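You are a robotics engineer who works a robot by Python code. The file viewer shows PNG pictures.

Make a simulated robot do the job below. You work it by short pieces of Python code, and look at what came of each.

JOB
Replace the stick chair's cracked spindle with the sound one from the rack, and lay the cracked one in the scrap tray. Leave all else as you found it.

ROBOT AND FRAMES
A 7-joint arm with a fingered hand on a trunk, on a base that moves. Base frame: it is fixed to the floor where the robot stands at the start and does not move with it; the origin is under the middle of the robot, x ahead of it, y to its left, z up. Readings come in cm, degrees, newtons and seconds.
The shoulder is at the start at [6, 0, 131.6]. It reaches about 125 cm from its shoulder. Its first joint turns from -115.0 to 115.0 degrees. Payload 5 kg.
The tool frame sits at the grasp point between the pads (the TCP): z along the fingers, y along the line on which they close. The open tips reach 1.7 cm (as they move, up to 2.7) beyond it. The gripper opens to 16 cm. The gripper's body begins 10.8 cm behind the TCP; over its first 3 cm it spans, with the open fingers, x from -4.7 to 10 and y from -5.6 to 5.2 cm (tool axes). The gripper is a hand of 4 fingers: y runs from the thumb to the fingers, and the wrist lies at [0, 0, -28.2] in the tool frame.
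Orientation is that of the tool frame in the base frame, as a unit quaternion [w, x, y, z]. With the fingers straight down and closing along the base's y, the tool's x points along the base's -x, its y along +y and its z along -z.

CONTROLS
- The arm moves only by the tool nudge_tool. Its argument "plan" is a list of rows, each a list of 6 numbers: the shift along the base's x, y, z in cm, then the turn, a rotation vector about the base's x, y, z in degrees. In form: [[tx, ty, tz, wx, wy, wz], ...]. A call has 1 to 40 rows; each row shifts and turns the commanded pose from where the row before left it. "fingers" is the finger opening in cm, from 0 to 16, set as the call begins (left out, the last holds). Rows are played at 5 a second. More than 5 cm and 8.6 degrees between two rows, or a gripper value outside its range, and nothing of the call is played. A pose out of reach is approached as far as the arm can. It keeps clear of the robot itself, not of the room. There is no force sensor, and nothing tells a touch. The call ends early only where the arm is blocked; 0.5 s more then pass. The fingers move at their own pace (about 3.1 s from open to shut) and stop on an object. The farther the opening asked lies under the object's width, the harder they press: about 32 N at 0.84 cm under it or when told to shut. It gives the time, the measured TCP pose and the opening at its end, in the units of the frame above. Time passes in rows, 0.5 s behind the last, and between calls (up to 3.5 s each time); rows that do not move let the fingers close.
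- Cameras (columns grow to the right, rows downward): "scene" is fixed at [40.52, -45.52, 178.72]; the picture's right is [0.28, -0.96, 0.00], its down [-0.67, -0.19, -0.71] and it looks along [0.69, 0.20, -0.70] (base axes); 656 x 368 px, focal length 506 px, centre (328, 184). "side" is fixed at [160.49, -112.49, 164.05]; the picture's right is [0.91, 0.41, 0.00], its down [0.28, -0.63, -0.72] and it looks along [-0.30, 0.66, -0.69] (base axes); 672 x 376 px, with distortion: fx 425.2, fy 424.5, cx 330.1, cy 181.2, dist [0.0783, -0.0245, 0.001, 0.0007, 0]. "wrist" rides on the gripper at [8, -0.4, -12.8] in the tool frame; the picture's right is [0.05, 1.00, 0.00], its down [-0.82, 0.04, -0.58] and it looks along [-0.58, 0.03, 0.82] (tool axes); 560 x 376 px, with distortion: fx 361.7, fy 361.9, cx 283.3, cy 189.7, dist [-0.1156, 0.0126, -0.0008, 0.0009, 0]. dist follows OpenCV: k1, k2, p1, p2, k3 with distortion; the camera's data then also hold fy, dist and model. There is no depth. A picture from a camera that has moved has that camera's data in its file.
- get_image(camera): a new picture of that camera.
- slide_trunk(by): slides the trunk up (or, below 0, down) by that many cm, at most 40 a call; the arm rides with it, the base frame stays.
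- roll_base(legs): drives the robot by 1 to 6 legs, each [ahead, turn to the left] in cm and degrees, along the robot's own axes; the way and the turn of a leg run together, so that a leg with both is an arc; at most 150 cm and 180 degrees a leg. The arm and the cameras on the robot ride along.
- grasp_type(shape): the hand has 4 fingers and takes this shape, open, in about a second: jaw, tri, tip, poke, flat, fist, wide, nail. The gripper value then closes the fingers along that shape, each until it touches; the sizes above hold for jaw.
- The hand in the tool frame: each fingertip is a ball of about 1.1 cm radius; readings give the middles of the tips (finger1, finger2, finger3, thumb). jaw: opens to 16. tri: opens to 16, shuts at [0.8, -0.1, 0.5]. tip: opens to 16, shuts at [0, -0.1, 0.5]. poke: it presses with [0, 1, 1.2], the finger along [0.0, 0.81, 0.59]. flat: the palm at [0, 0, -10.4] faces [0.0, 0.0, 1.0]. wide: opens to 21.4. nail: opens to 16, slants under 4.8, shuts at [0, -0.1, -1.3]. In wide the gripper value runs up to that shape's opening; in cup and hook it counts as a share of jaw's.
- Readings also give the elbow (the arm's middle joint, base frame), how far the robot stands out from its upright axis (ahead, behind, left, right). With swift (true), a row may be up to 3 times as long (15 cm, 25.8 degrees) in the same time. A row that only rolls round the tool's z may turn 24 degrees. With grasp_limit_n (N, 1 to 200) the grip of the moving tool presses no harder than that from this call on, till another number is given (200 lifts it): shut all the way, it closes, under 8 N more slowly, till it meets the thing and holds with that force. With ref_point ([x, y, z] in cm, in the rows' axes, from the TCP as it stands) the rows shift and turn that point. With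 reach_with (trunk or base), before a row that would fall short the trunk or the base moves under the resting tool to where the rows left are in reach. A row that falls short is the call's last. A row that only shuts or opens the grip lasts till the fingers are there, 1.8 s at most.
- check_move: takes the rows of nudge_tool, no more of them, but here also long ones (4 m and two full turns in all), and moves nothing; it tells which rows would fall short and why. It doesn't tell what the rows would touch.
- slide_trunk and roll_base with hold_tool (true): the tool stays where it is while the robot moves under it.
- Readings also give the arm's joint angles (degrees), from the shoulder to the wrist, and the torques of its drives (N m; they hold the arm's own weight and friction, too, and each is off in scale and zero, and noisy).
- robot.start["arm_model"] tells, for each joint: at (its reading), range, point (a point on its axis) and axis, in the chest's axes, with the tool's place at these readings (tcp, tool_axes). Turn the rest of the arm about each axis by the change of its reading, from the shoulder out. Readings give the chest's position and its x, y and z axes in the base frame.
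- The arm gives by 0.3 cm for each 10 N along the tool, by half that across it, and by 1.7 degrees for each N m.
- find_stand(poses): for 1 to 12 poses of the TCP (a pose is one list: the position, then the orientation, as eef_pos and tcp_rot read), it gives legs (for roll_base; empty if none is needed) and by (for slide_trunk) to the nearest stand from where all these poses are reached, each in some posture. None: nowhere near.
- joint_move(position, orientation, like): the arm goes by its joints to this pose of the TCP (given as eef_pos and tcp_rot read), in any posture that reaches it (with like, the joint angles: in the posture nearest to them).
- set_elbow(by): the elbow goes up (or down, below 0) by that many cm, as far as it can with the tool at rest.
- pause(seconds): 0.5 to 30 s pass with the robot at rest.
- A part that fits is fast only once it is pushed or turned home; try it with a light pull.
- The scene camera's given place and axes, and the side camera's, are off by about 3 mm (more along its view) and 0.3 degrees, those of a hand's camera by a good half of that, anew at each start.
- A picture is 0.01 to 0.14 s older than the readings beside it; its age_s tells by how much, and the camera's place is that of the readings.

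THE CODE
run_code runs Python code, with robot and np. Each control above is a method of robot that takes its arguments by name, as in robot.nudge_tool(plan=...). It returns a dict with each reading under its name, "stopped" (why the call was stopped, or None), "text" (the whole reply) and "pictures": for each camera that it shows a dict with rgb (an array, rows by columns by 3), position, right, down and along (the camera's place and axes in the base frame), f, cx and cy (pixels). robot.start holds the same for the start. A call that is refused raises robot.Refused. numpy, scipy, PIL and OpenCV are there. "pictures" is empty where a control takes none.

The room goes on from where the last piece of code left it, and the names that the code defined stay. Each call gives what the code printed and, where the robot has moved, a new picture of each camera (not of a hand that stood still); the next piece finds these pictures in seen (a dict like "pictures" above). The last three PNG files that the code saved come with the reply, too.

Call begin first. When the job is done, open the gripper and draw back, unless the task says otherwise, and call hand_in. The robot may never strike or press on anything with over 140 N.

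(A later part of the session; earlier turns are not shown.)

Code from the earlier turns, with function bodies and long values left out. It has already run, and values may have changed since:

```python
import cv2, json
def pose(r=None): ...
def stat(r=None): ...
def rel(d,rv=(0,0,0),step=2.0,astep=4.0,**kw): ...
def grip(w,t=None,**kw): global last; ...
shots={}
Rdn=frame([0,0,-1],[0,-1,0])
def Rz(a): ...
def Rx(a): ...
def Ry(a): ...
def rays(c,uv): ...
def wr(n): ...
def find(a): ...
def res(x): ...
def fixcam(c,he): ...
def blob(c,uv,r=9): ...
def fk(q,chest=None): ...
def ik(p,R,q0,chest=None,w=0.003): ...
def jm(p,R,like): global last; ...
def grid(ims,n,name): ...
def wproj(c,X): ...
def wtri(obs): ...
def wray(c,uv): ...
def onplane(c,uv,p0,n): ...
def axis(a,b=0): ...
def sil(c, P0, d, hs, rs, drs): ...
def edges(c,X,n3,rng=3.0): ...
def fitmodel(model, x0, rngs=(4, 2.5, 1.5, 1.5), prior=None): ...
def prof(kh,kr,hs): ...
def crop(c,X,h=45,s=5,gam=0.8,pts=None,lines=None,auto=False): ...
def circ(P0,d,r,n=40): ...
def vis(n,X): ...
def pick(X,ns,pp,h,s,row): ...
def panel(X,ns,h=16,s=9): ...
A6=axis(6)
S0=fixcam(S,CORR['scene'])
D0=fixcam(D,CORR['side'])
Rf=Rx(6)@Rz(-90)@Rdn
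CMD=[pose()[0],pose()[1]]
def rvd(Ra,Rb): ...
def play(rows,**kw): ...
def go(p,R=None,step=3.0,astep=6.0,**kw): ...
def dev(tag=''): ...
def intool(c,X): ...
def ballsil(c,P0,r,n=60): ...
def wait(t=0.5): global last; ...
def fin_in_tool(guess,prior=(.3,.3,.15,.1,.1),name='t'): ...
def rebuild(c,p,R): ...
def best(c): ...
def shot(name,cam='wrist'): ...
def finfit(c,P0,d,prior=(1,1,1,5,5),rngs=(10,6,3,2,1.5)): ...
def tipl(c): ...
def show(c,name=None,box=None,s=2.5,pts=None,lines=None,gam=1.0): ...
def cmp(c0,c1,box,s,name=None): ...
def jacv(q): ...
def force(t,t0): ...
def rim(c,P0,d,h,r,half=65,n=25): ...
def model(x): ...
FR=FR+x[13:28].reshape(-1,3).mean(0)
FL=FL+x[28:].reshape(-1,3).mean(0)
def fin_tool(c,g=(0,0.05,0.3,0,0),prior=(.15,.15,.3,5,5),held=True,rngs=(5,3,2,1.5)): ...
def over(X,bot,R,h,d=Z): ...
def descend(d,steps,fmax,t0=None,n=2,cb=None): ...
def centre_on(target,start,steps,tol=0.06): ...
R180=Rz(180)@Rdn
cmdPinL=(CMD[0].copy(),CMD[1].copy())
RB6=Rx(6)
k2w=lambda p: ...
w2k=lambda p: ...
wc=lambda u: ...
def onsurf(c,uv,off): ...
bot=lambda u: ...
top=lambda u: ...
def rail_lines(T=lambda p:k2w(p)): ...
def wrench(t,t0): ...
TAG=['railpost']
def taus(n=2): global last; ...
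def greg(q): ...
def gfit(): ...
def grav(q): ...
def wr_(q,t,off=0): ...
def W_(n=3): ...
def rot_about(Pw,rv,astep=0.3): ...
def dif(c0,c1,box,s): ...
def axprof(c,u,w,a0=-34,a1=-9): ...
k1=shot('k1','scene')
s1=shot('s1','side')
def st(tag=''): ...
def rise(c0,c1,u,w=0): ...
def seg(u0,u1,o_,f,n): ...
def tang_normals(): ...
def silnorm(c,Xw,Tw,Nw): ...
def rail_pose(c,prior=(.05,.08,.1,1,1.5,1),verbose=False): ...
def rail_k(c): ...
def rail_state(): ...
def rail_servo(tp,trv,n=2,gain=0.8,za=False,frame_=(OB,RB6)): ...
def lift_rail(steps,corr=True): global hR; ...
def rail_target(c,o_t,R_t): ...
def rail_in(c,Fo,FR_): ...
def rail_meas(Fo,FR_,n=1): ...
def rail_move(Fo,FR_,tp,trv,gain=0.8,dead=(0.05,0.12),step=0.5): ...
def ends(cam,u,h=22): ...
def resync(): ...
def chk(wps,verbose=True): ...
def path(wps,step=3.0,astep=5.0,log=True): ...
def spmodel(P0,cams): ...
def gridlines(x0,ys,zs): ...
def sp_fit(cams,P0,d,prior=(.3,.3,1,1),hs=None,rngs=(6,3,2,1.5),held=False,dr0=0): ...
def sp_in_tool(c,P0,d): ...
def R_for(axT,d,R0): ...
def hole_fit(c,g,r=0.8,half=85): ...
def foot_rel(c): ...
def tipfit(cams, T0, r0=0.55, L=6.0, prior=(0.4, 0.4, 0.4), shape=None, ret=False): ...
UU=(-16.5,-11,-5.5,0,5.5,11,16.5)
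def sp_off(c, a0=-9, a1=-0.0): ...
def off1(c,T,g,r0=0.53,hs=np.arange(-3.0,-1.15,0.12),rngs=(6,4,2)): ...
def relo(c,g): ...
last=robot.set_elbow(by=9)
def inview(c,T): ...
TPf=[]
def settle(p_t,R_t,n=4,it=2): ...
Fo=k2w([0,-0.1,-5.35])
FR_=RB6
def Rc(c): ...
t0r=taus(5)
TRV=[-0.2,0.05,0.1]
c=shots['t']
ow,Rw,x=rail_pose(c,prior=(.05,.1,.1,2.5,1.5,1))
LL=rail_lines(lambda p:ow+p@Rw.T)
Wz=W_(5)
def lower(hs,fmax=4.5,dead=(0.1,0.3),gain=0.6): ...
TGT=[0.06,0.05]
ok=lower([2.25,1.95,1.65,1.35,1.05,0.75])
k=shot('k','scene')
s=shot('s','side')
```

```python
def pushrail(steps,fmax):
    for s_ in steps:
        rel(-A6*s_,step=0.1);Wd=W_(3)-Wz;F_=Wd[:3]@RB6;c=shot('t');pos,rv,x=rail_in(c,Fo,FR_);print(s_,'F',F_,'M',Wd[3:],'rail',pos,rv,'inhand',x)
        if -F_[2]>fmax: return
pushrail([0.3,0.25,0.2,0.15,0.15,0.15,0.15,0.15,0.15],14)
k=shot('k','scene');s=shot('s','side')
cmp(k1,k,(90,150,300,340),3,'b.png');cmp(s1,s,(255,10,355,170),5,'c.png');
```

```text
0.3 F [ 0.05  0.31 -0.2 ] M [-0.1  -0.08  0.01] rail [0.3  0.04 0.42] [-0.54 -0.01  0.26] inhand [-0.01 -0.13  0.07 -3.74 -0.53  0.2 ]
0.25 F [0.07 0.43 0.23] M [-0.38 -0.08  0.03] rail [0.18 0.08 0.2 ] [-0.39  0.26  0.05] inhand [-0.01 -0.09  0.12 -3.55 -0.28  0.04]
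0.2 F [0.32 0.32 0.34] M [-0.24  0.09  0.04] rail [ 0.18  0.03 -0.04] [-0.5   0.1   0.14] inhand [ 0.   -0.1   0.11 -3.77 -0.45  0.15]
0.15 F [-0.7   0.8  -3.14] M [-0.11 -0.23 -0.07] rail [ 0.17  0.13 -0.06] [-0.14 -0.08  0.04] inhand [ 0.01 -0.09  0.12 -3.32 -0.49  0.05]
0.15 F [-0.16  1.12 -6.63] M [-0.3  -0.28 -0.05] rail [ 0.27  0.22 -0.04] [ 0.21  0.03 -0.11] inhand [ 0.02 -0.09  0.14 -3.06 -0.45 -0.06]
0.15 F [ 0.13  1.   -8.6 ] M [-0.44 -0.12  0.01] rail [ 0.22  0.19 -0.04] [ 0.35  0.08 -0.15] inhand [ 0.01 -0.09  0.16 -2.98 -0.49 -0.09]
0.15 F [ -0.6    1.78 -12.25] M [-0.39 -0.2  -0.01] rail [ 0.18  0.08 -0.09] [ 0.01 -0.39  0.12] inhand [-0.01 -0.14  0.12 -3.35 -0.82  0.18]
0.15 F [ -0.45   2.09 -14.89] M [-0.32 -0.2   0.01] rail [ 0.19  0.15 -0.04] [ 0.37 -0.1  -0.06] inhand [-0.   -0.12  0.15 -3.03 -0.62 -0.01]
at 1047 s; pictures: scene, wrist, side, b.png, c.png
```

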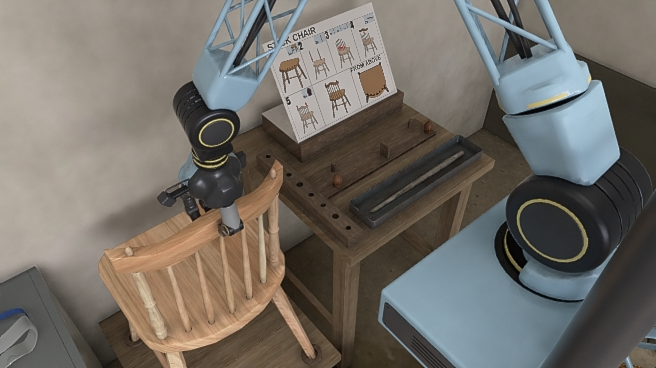

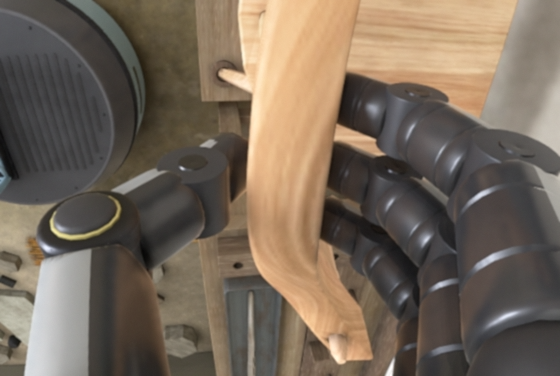

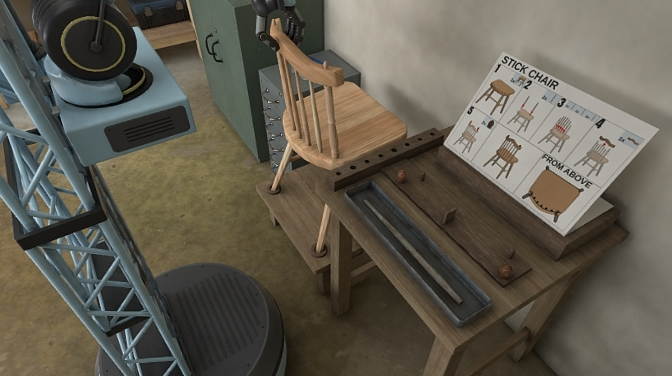

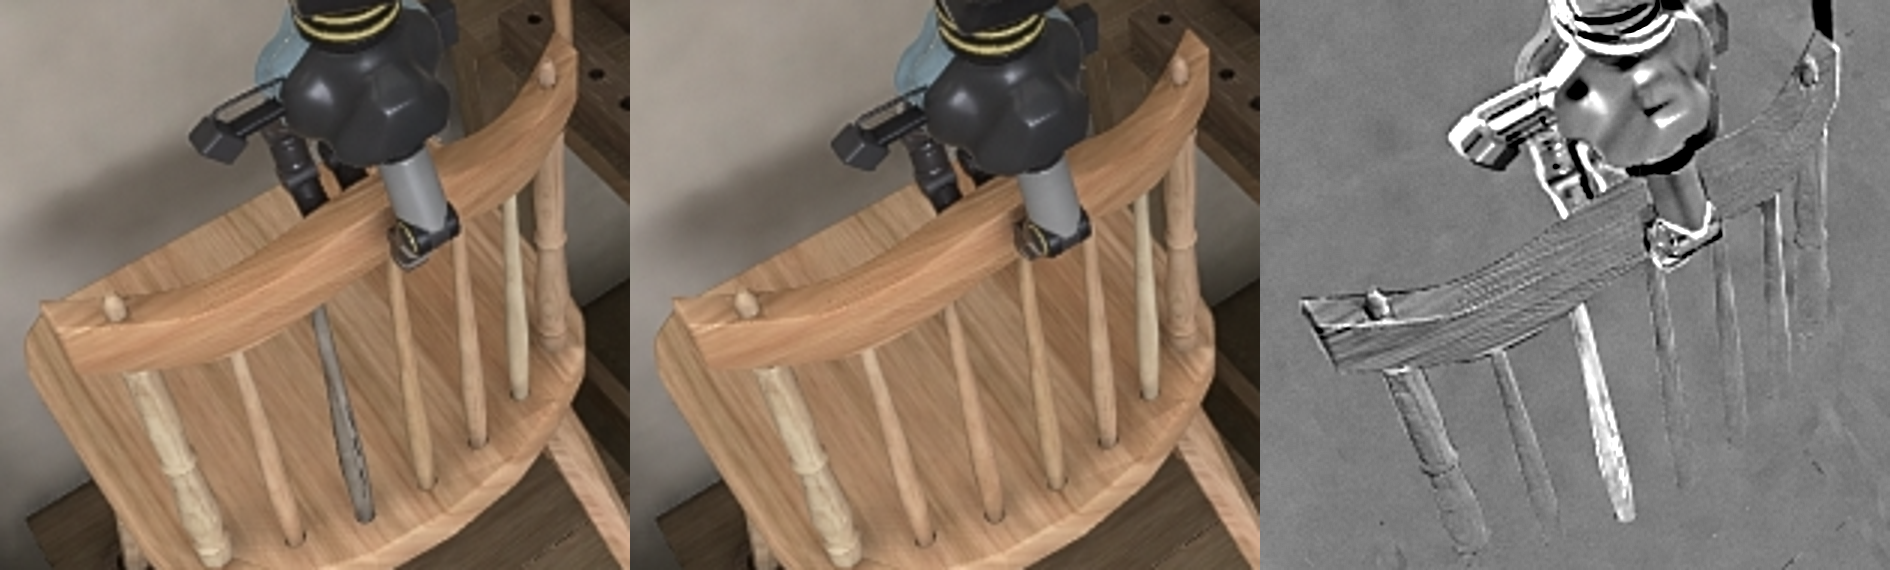

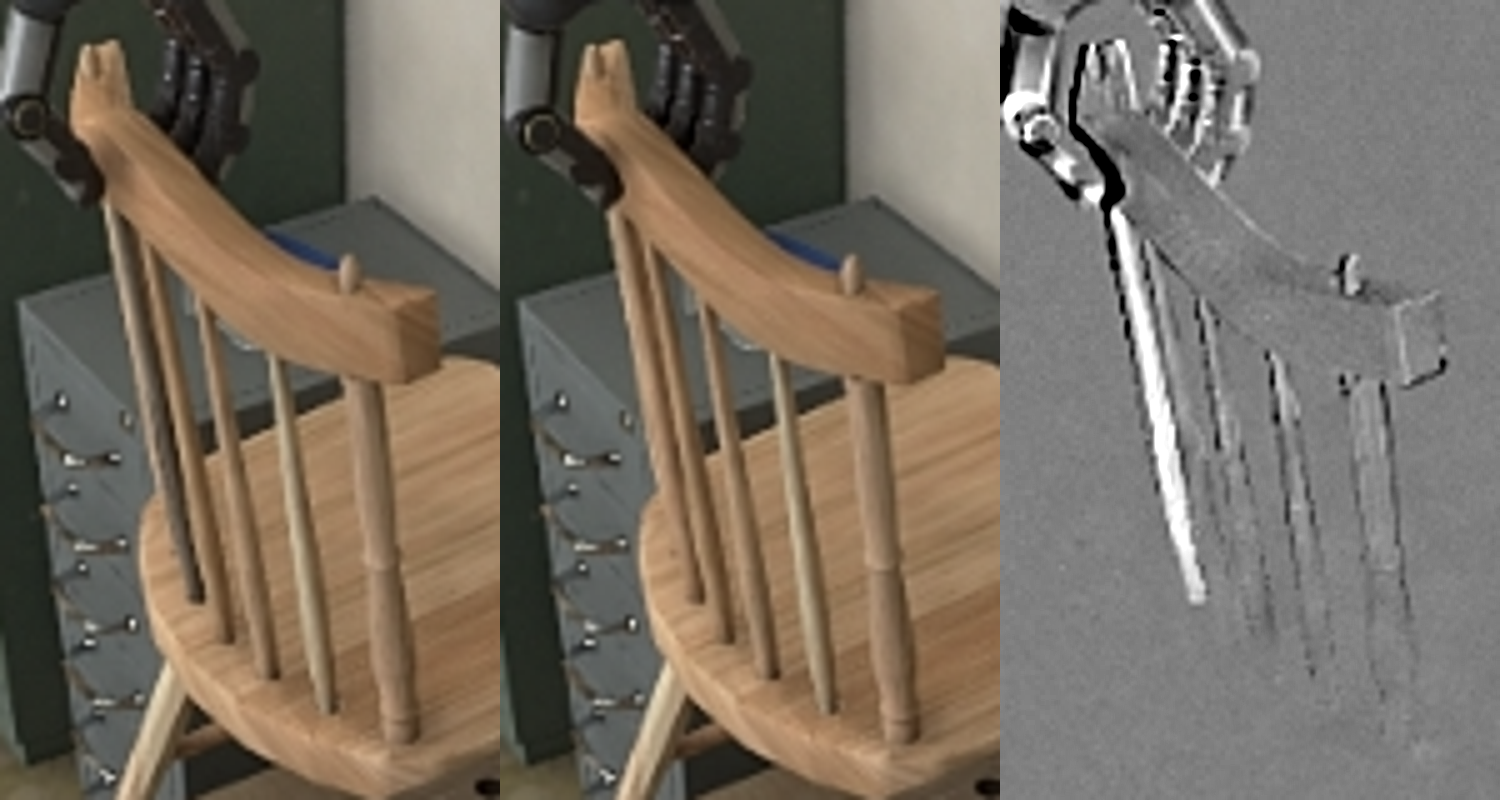

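```python
rel(A6*0.55+RB6@np.array([-0.1,-0.05,0]),step=0.12);Wd=W_(3)-Wz;print(Wd[:3]@RB6,rail_meas(Fo,FR_))
grip(3.3,0.6);grip(6.5,1.0);print(last['width'])
c=shot('rail_back');print(rail_in(c,Fo,FR_))
rel(A6*5,step=1);rel(A6*8,step=2);wait();stat()
kR=shot('kR','scene');sR_=shot('sR2','side')
cmp(S0,kR,(90,150,300,340),3,'b.png');cmp(D0,sR_,(255,10,355,170),5,'c.png');
for nm in ['cmdFR','cmdPinR','cmdFL','cmdPinL']:
    p_,R_=globals()[nm];print(nm,p_,'vs Rf',rvd(R_,Rf),'vs Rdn',rvd(R_,Rdn),'vs R180',rvd(R_,R180))
```

```text
[-0.4   0.66 -2.46] (array([ 0.18,  0.04, -0.11]), array([ 0.07, -0.12,  0.03]), array([-3.22, -0.61,  0.1 ]))
6.42
(array([ 0.11,  0.11, -0.11]), array([ 0.33, -0.04, -0.13]), array([ 0.02, -0.19,  0.13, -2.52, -0.83, -0.01]))
t 1057.3 p [ -0.23  -6.72 117.65] x [-1.0, 0.002, 0.01] z [-0.01, 0.149, -0.989] w 6.43 stop None
   q [9.0, 24.2, 49.5, 121.7, -36.8, 40.3, 64.8] tau [3.35, -21.57, 6.16, -12.58, -0.53, -0.14, 0.28] elb [ 28.64 -32.14 175.35] chest z 130.85
cmdFR [ 16.3   -0.48 105.59] vs Rf [0. 0. 0.] vs Rdn [  4.71   4.71 -89.91] vs R180 [ 4.71 -4.71 89.91]
cmdPinR [82.96  9.66 77.3 ] vs Rf [-4.71 -4.71 89.91] vs Rdn [0. 0. 0.] vs R180 [  -0.    0. -180.]
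cmdFL [-16.66  -0.48 105.52] vs Rf [0. 0. 0.] vs Rdn [  4.71   4.71 -89.91] vs R180 [ 4.71 -4.71 89.91]
cmdPinL [43.91  9.56 77.6 ] vs Rf [ -4.71   4.71 -89.91] vs Rdn [  0.  -0. 180.] vs R180 [0. 0. 0.]
at 1057 s; pictures: scene, wrist, side, b.png, c.png
```

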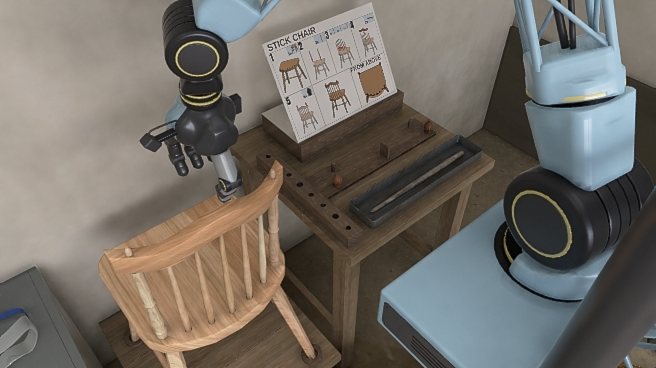

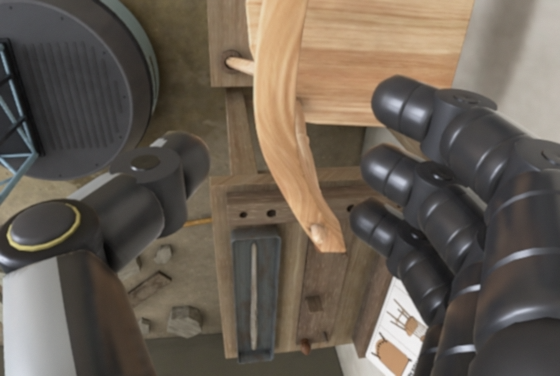

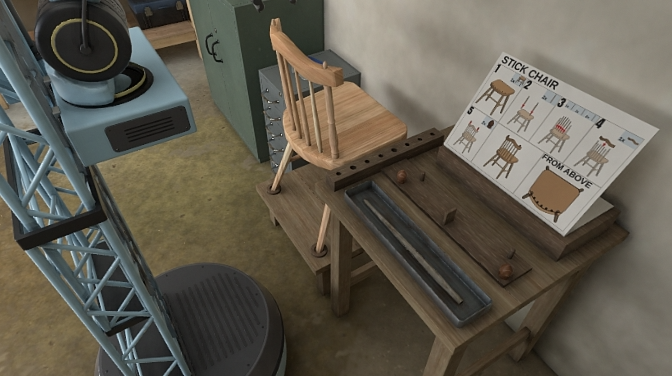

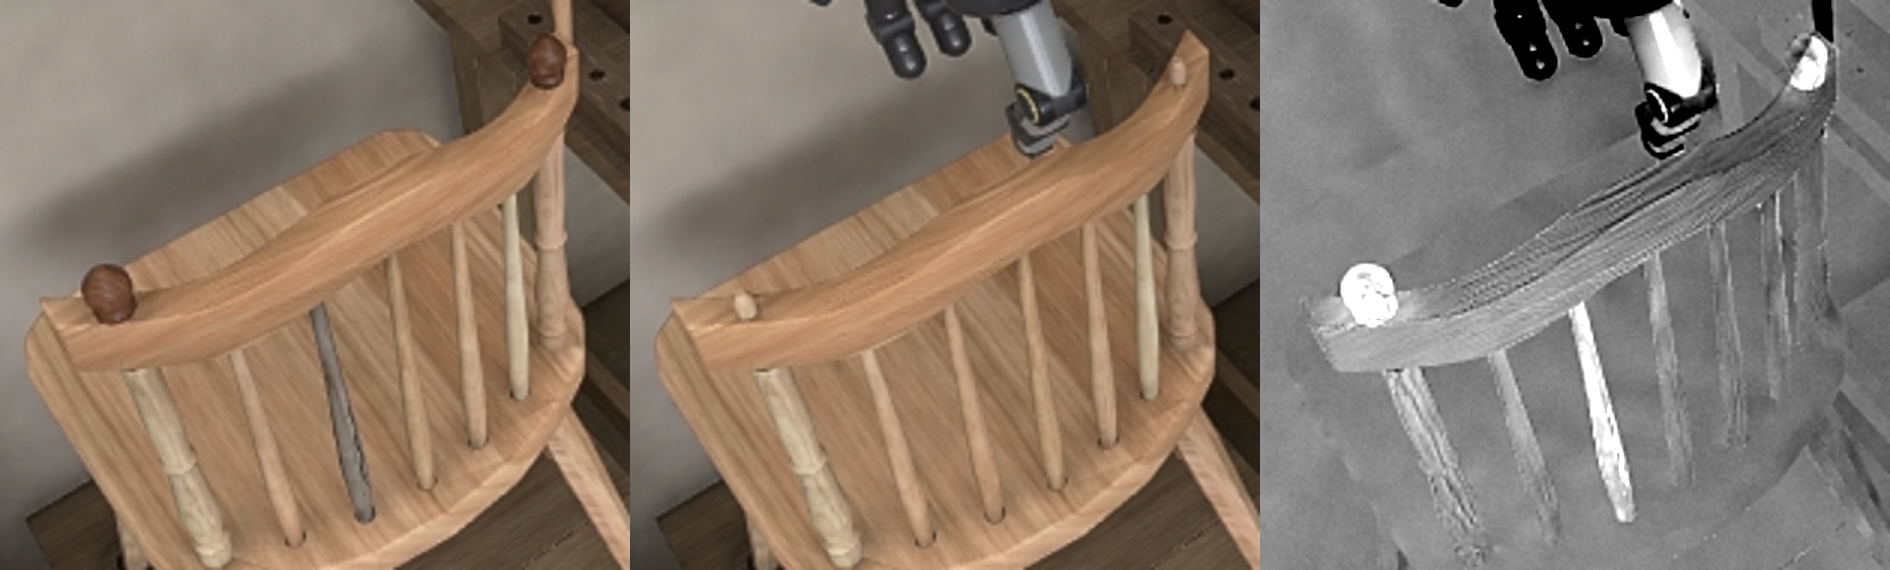

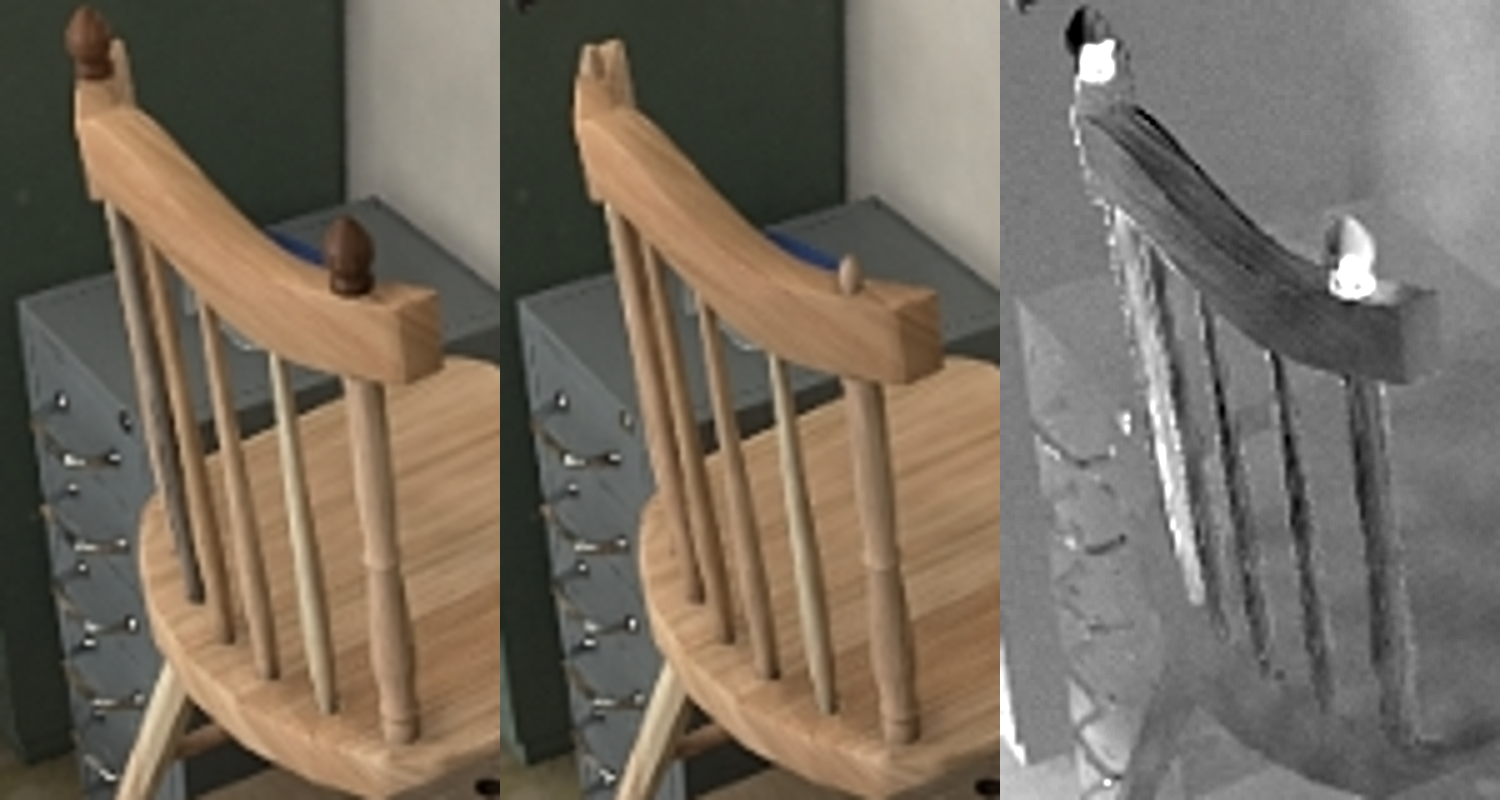

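```python
go(k2w([0,-2,18]),Rf)
last=robot.grasp_type(shape='tip');wait(1);grip(6,0.5,grasp_limit_n=25)
go(FL+A6*7,Rf);wait();pA=shot('pLa');go(FL+A6*3.5+[-4,0,0],Rf,step=1.5);wait();pB=shot('pLb')
PLt=k2w([-16.45,-0.1,1.75])
def posttip(cams,T0,prior=(.3,.3,.05)):
    hs=np.r_[np.arange(-1.55,-1.05,0.1),np.arange(-0.85,-0.1,0.1)]
    r,dr=prof([-20,-0.95,0],[0.65,0.65,0.33],hs)
    def m(x):
        return [(c,*sil(c,T0+RB6@x[:3],A6,hs,r,dr)) for c in cams]
    x,sd,md,n=fitmodel(m,np.zeros(3),rngs=(4,3,2,1.5),prior=prior)
    for c,X,_,ok in m(x): c['sil']=X[ok]
    return T0+RB6@x,sd,md,n
T,sd,md,n=posttip([pA,pB],PLt);print(w2k(T),sd,md,n)
grid([crop(c,T-A6*0.7,32,10,pts=c['sil'],lines=[circ(T,A6,0.33),circ(T-A6*1.75,A6,0.75)])[0] for c in (pA,pB)]+[crop(c,T-A6*0.7,32,10)[0] for c in (pA,pB)],2,'a.png')
```

```text
[-16.39  -0.02   1.91] [0.03 0.01 0.06] 0.196142263340489 49
at 1068 s; pictures: scene, wrist, side, a.png
```

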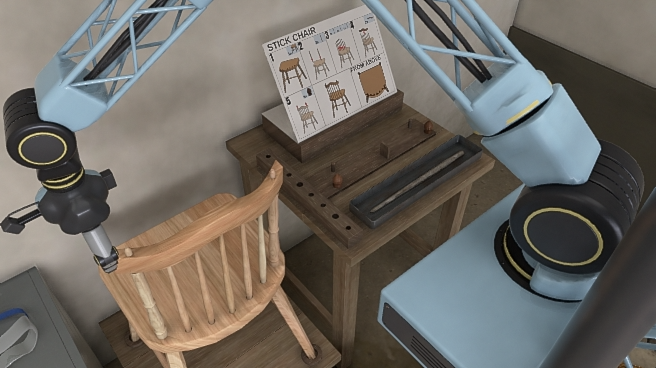

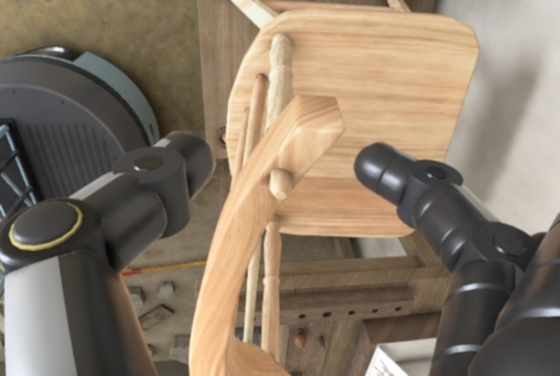

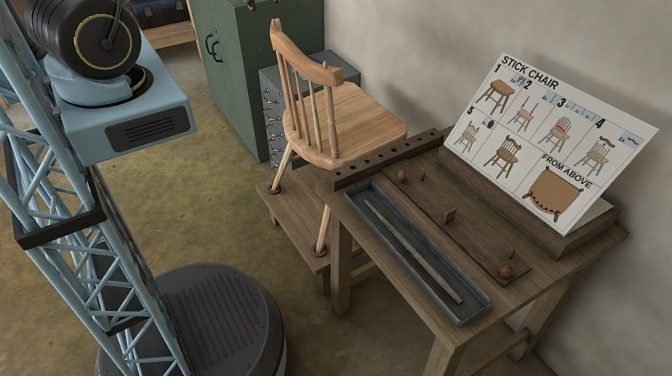

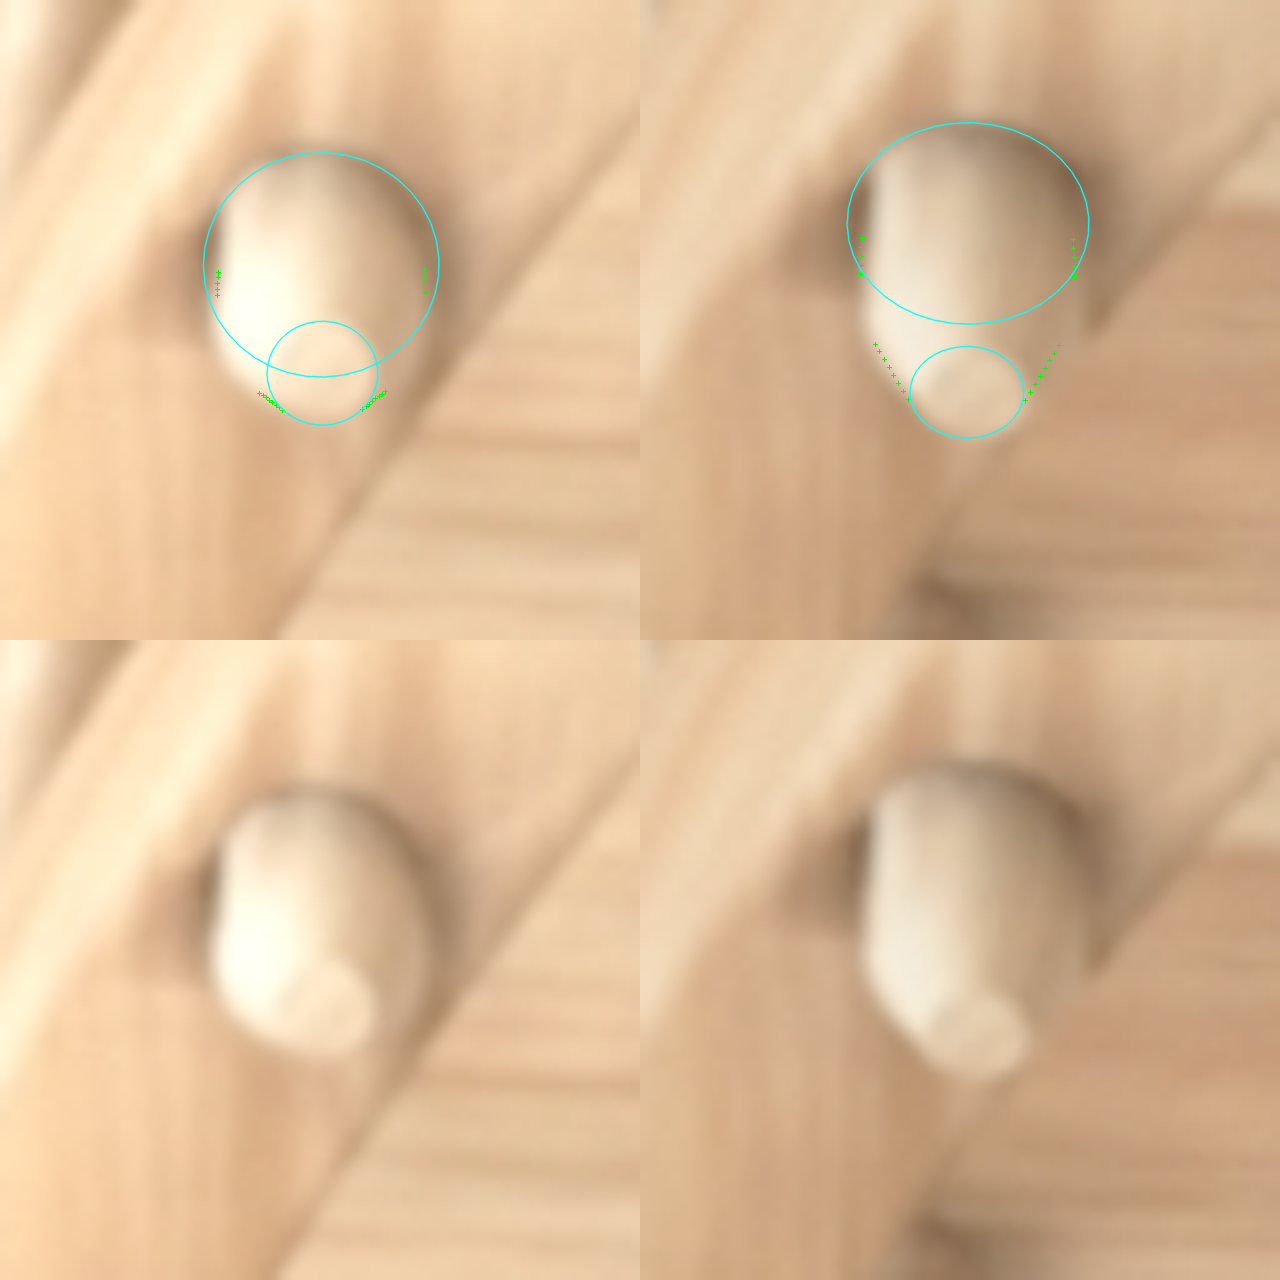

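```python
PTL=T+RB6@np.array([0,0.03,0])
path([(k2w([-19,0,13]),Rf),(k2w([16.5,0,13]),Rf)],log=False);go(FR+A6*7,Rf,step=1.5);wait();pA2=shot('pRa');go(FR+A6*6+[-4,0,0],Rf,step=1.5);wait();pB2=shot('pRb')
T,sd,md,n=posttip([pA2,pB2],k2w([16.6,-0.05,1.9]));print(w2k(T),sd,md,n);PTR=T
grid([crop(c,T-A6*0.7,32,7,pts=c['sil'],lines=[circ(T,A6,0.33),circ(T-A6*1.85,A6,0.75)])[0] for c in (pA2,pB2)]+[crop(c,T-A6*0.7,32,7)[0] for c in (pA2,pB2)],4,'a.png')
wps=[(k2w([14,-1,14]),Rf),([32,-3,114],Rz(-135)@Rdn),([46,2,100],Rz(-178)@Rdn),([43.88,9.6,85.4],R180)]
path(wps,log=False);wait();stat();dev()
c=shot('t');x,_,_=fin_tool(c,(*intool(c,[43.88,9.6,77.4]),0,0),prior=(.3,.3,.25,.5,.5),held=False,rngs=(9,5,3,2,1.5));show(c,'b.png',s=2,pts=c['sil']);
```

```text
every row is in reach
[16.64 -0.05  1.5 ] [0.06 0.01 0.13] 0.2854055592904387 47
every row is in reach
t 1083.2 p [43.78  9.53 85.43] x [0.001, 1.0, 0.003] z [0.004, 0.003, -1.0] w 6.01 stop None
   q [22.9, 58.3, 12.9, 99.3, -26.9, 25.3, 98.4] tau [2.9, -39.04, 3.95, -8.63, -0.32, 0.18, 0.3] elb [ 44.82 -13.68 153.5 ] chest z 131.03
 p [43.78  9.53 85.43] dev [-0.1  -0.07  0.03] rot [ 0.15 -0.21 -0.05] w 6.01 tau [2.9, -39.04, 3.95, -8.63, -0.32, 0.18, 0.3]
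  finial in tool [ 0.04  0.25  8.05 11.   -3.  ] sd [0.04 0.01 0.21 1.35 0.63] bottom [-0.38  0.36 10.26] fit 0.22 57
at 1083 s; pictures: scene, wrist, side, a.png, b.png
```

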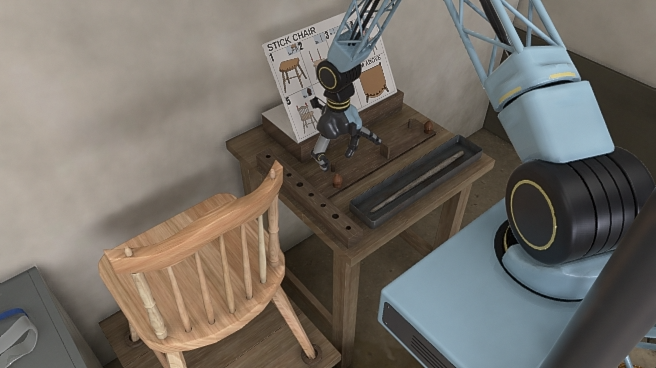

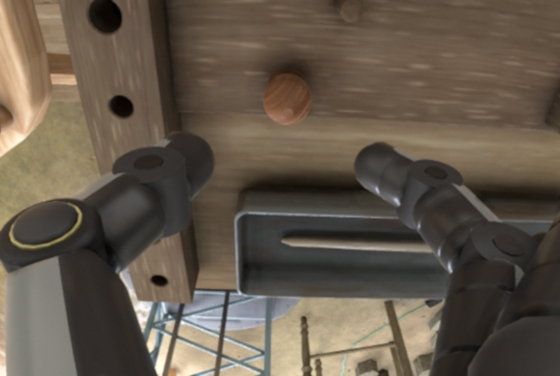

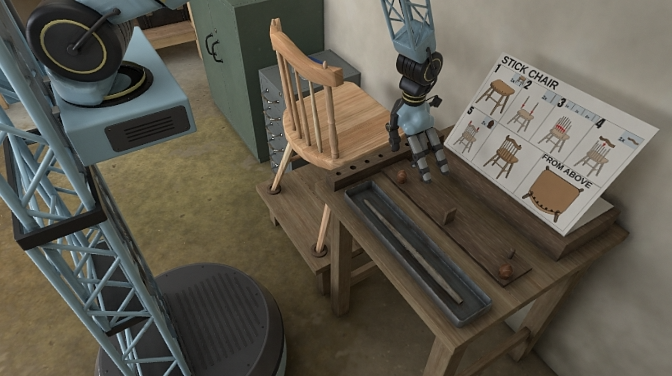

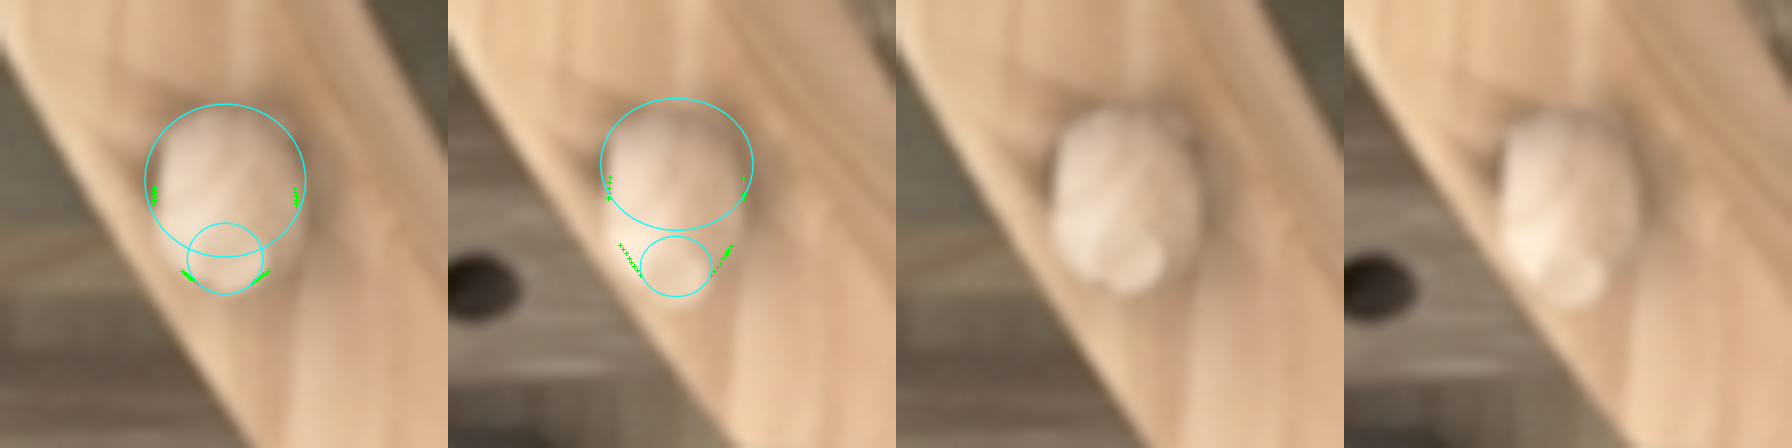

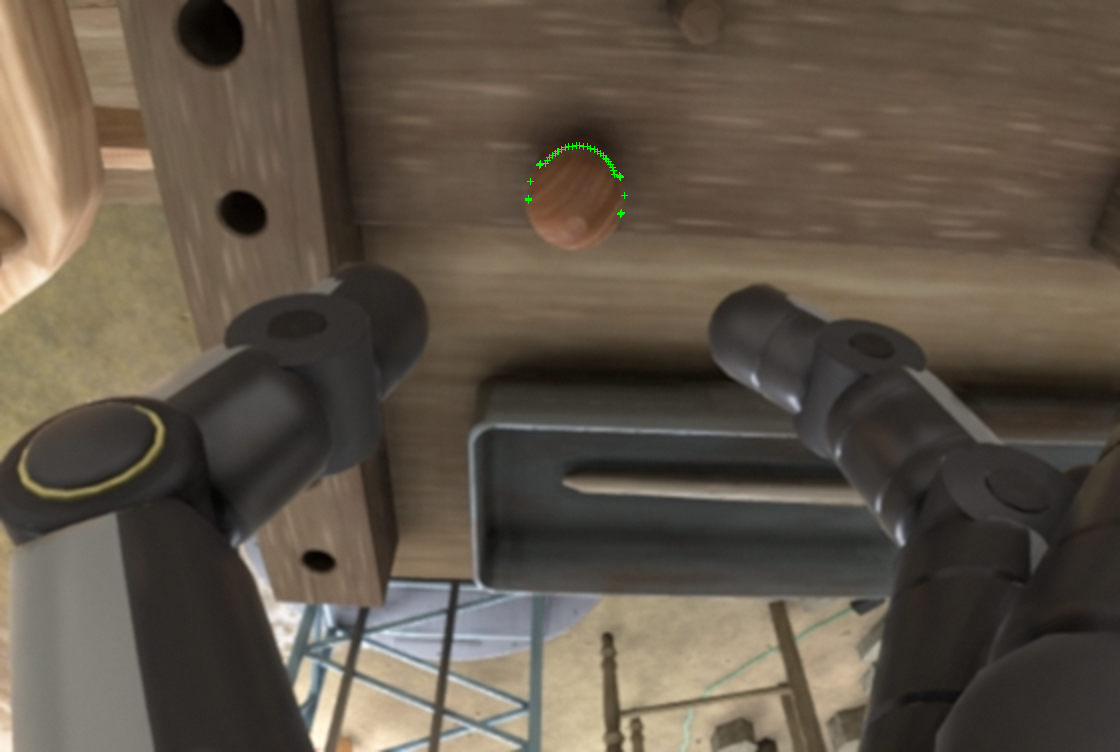

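```python
grip(5,0.6)
go([43.88+0.1,9.6+0.05,77.4+4],R180,step=1.2)
x,c=centre_on([0,0.06],[0,0.0,4],[1.5,0.3,0.25]);dev();print(c['pose'][0]+c['pose'][1]@x[:3],CMD[0],cmdPinL[0],last['fingertips'])
grid([show(k,None,(200,80,380,230),5,gam=0.7,pts=k.get('sil')) for k in (shots['finL_pin'],c)],2,'a.png')
```

```text
finial in tool [-0.8   0.09  5.29 -7.5  -0.1 ] sd [0.04 0.01 0.08 0.59 0.26] bottom [-0.51  0.09  7.53] fit 0.26 75
  finial in tool [ 0.09  0.33  0.5   0.02 -2.01] sd [0.03 0.01 0.04 0.41 0.31] bottom [0.09 0.4  2.75] fit 0.37 65
  finial in tool [ 0.76 -0.11 -0.06 19.36 -2.13] sd [0.05 0.01 0.12 0.53 0.53] bottom [ 0.01 -0.03  2.07] fit 0.17 47
  finial in tool [-0.23  0.06  0.43  0.49  0.59] sd [0.02 0.   0.03 0.39 0.27] bottom [-0.25  0.03  2.68] fit 0.24 96
 p [43.96  9.8  77.8 ] dev [-0.13  0.1   0.09] rot [ 0.15 -0.21 -0.05] w 5.05 tau [3.6, -40.66, 3.4, -7.82, -0.34, 0.11, 0.3]
[43.93  9.55 77.33] [44.1   9.7  77.71] [43.91  9.56 77.6 ] [[2.91, 12.28, -1.31], [-0.01, 3.55, 0.56], [-2.96, 12.43, -1.38], [0.0, -3.88, 0.44]]
at 1091 s; pictures: scene, wrist, side, a.png
```

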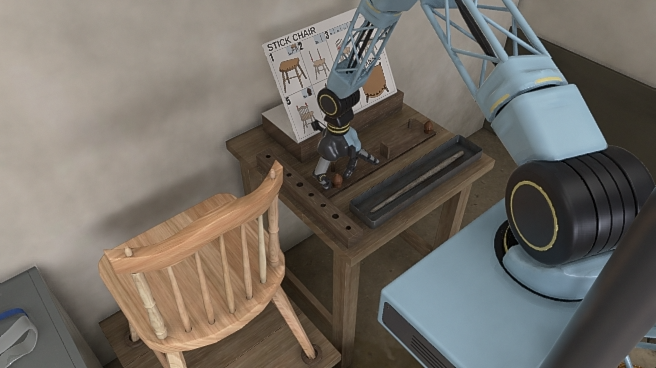

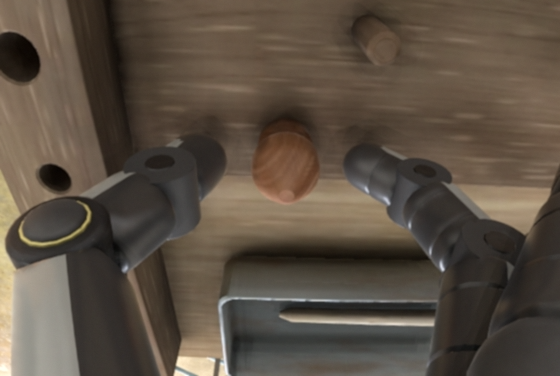

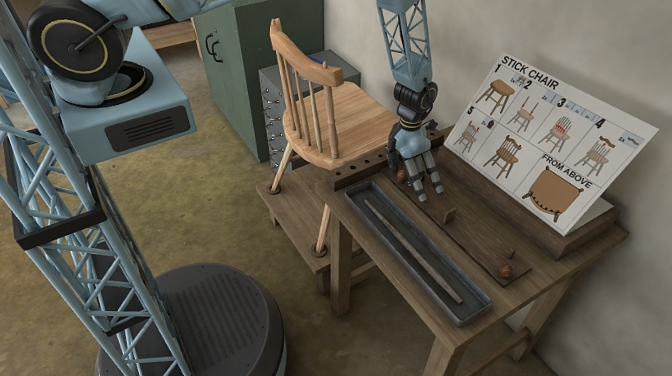

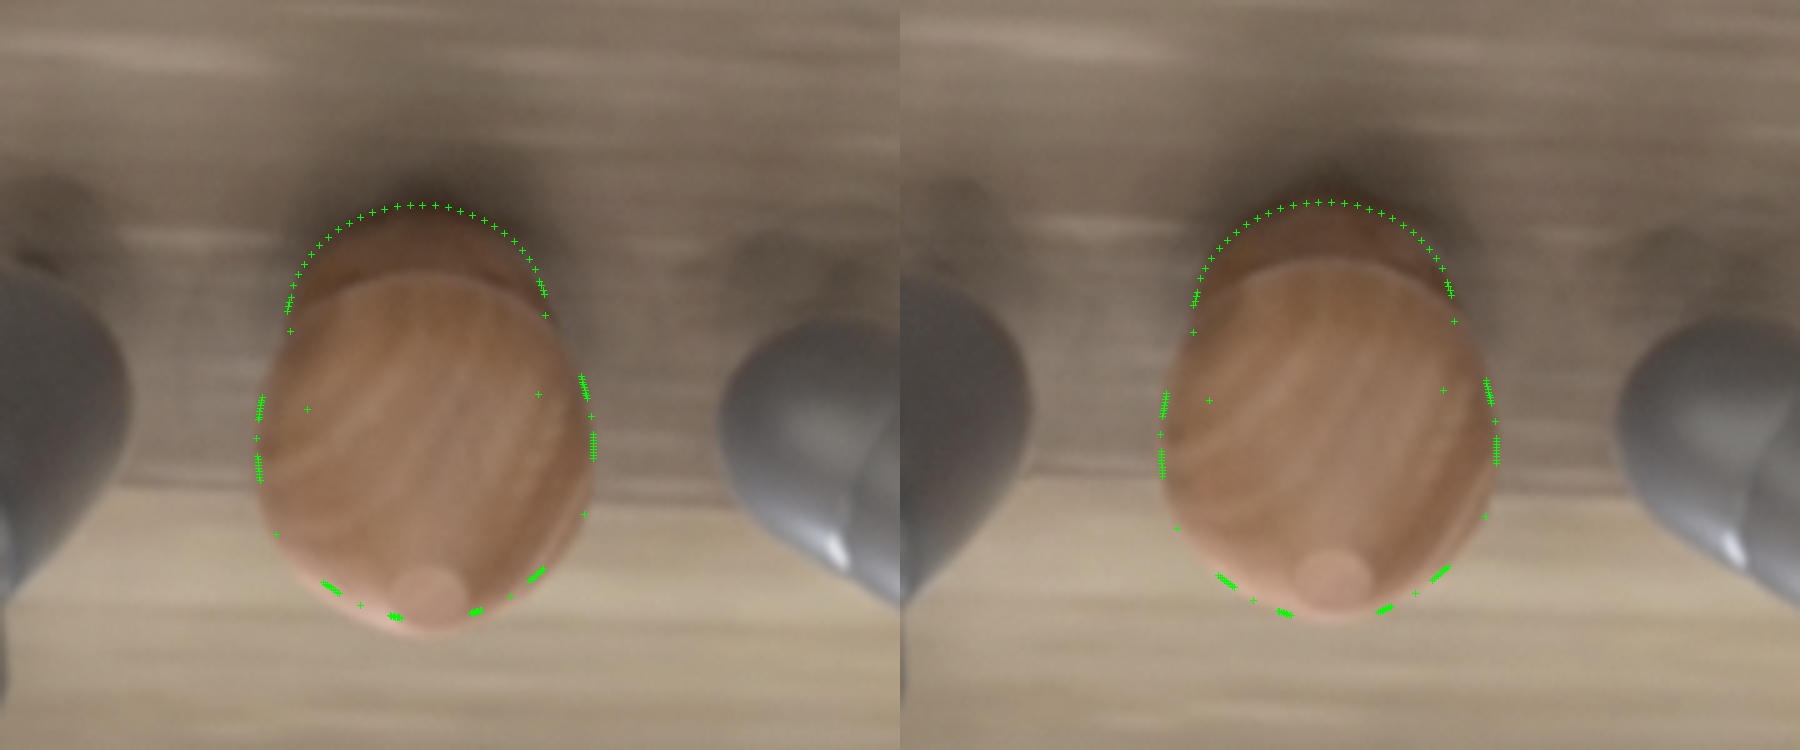

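```python
rel([0,-0.21,-0.17],step=0.1);wait();c=shot('t');x,b_,d=fin_tool(c,(0,0.05,0.25,0,0),prior=(.15,.15,.15,.3,.3),held=False,rngs=(3,2,1.5));dev()
t0=taus(3)
grip(0,1.8,grasp_limit_n=25);dev('closed');c1=shot('t');fin_tool(c1)
for s_ in (0.4,0.5,0.6):
    rel([0,0,s_],step=0.2);print(force(taus(2),t0),last['width'])
rel([0,0,6],step=1.2);wait();c2=shot('t');fin_tool(c2)
grid([show(k,None,(200,80,380,230),3.5,gam=0.7,pts=k.get('sil')) for k in (c,c1,c2)],3,'a.png')
```

```text
finial in tool [-0.05  0.06  0.23  1.27  0.56] sd [0.02 0.   0.03 0.34 0.25] bottom [-0.1   0.04  2.48] fit 0.32 100
 p [43.9   9.57 77.67] dev [-0.2   0.09  0.13] rot [ 0.15 -0.21 -0.05] w 5.05 tau [3.42, -40.78, 3.59, -7.62, -0.36, 0.1, 0.28]
closed p [43.87  9.53 77.63] dev [-0.23  0.04  0.09] rot [ 0.15 -0.21 -0.05] w 2.57 tau [3.38, -40.49, 3.65, -7.54, -0.35, 0.02, 0.26]
  finial in tool [-0.17  0.08  0.47 -0.69 -2.47] sd [0.1  0.01 0.11 1.57 0.46] bottom [-0.14  0.18  2.72] fit 0.15 46
[-0.39 -0.03  0.  ] 2.57
[ 0.12  0.23 -0.21] 2.57
[-0.15  0.13 -0.35] 2.39
  finial in tool [ 0.28 -0.   -0.22  0.66  0.35] sd [0.04 0.01 0.06 0.54 0.32] bottom [ 0.26 -0.01  2.03] fit 0.12 72
at 1106 s; pictures: scene, wrist, side, a.png
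```

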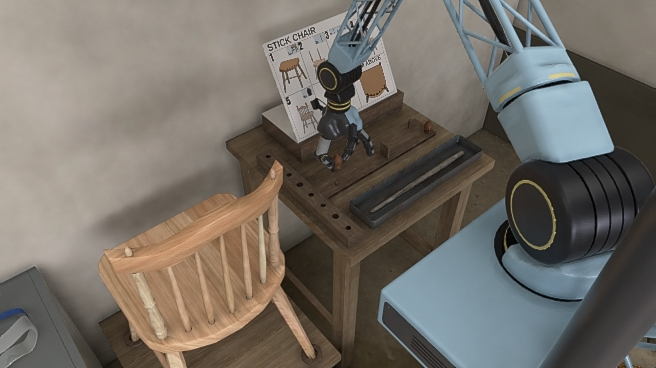

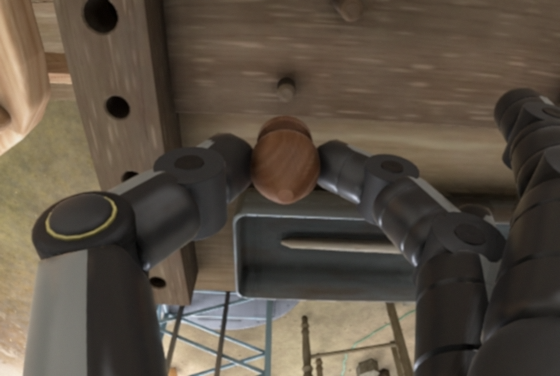

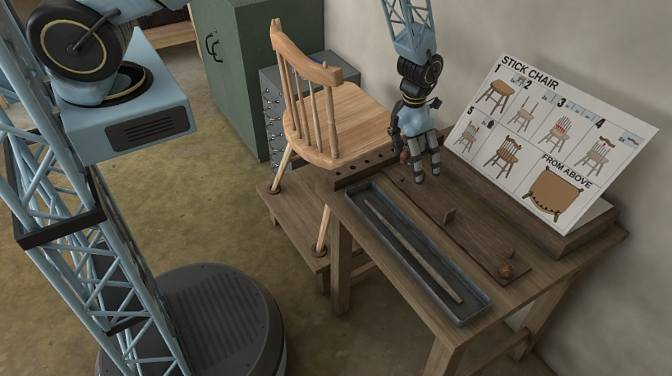

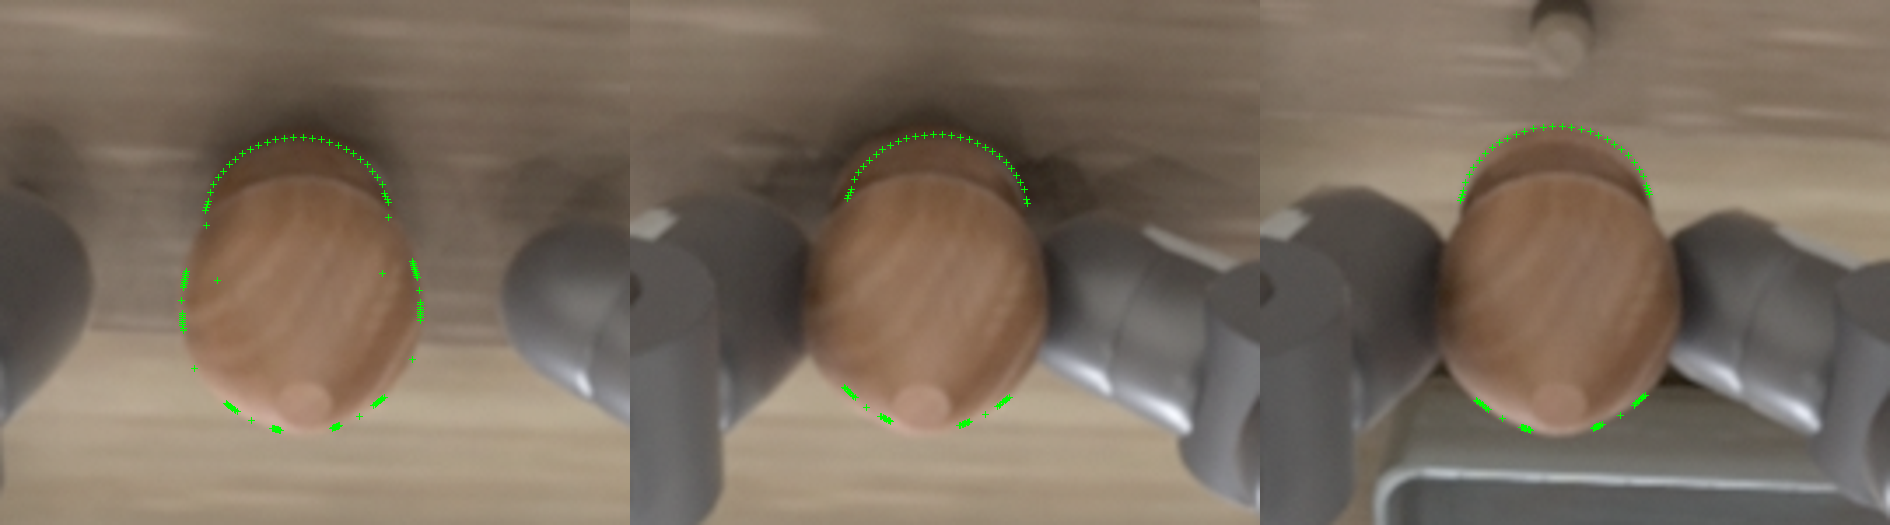

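```python
botL=np.array([0.0,0.02,2.4])
wps=[([46,2,100],Rz(-178)@Rdn),([32,-3,116],Rz(-135)@Rdn),([0,-2,119],Rz(-95)@Rdn),(over(PTL,botL,Rf,7,A6),Rf)]
path(wps,log=False);go(over(PTL,botL,Rf,3,A6),Rf,step=1.2);wait();dev();stat()
c=shot('fLb');x,b_,d=fin_tool(c,(0,0.03,0.15,0,0),prior=(.08,.1,.05,5,5))
T,sd,md,n=posttip([c],PTL,prior=(.3,.3,.001));print('post in tool',intool(c,T),'nominal',intool(c,PTL),sd,md,n)
s=shot('s','side');k=shot('k','scene');p,R=c['pose']
LL=[circ(p+R@b_,R@d,1.25),circ(PTL,A6,0.33)]
grid([show(c,None,(220,60,350,220),4,lines=LL,gam=0.8),cv2.resize(crop(k,PTL+A6*2,26,10,lines=LL)[0],(520,640)),cv2.resize(crop(s,PTL+A6*1,20,13,lines=LL)[0],(520,640))],3,'a.png')
```

```text
every row is in reach
 p [-16.9   -0.75 110.26] dev [-0.32  0.14  0.03] rot [-0.27  0.09 -0.36] w 2.5 tau [3.59, -34.57, 10.43, -12.15, -0.5, -0.06, 0.31]
t 1117.2 p [-16.9   -0.75 110.26] x [-1.0, 0.006, 0.002] z [-0.001, 0.1, -0.995] w 2.5 stop None
   q [-12.1, 44.2, 41.5, 99.1, -43.5, 49.2, 74.1] tau [3.59, -34.57, 10.43, -12.15, -0.5, -0.06, 0.31] elb [ 17.93 -19.11 164.67] chest z 131.09
  finial in tool [ 0.27 -0.02 -0.09  0.21  1.05] sd [0.04 0.01 0.06 0.52 0.18] bottom [ 0.26 -0.06  2.16] fit 0.11 76
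post in tool [-0.56 -0.07  5.41] nominal [-0.37 -0.08  5.41] [0.02 0.01 0.  ] 0.08940280590146397 14
at 1117 s; pictures: scene, wrist, side, a.png
```

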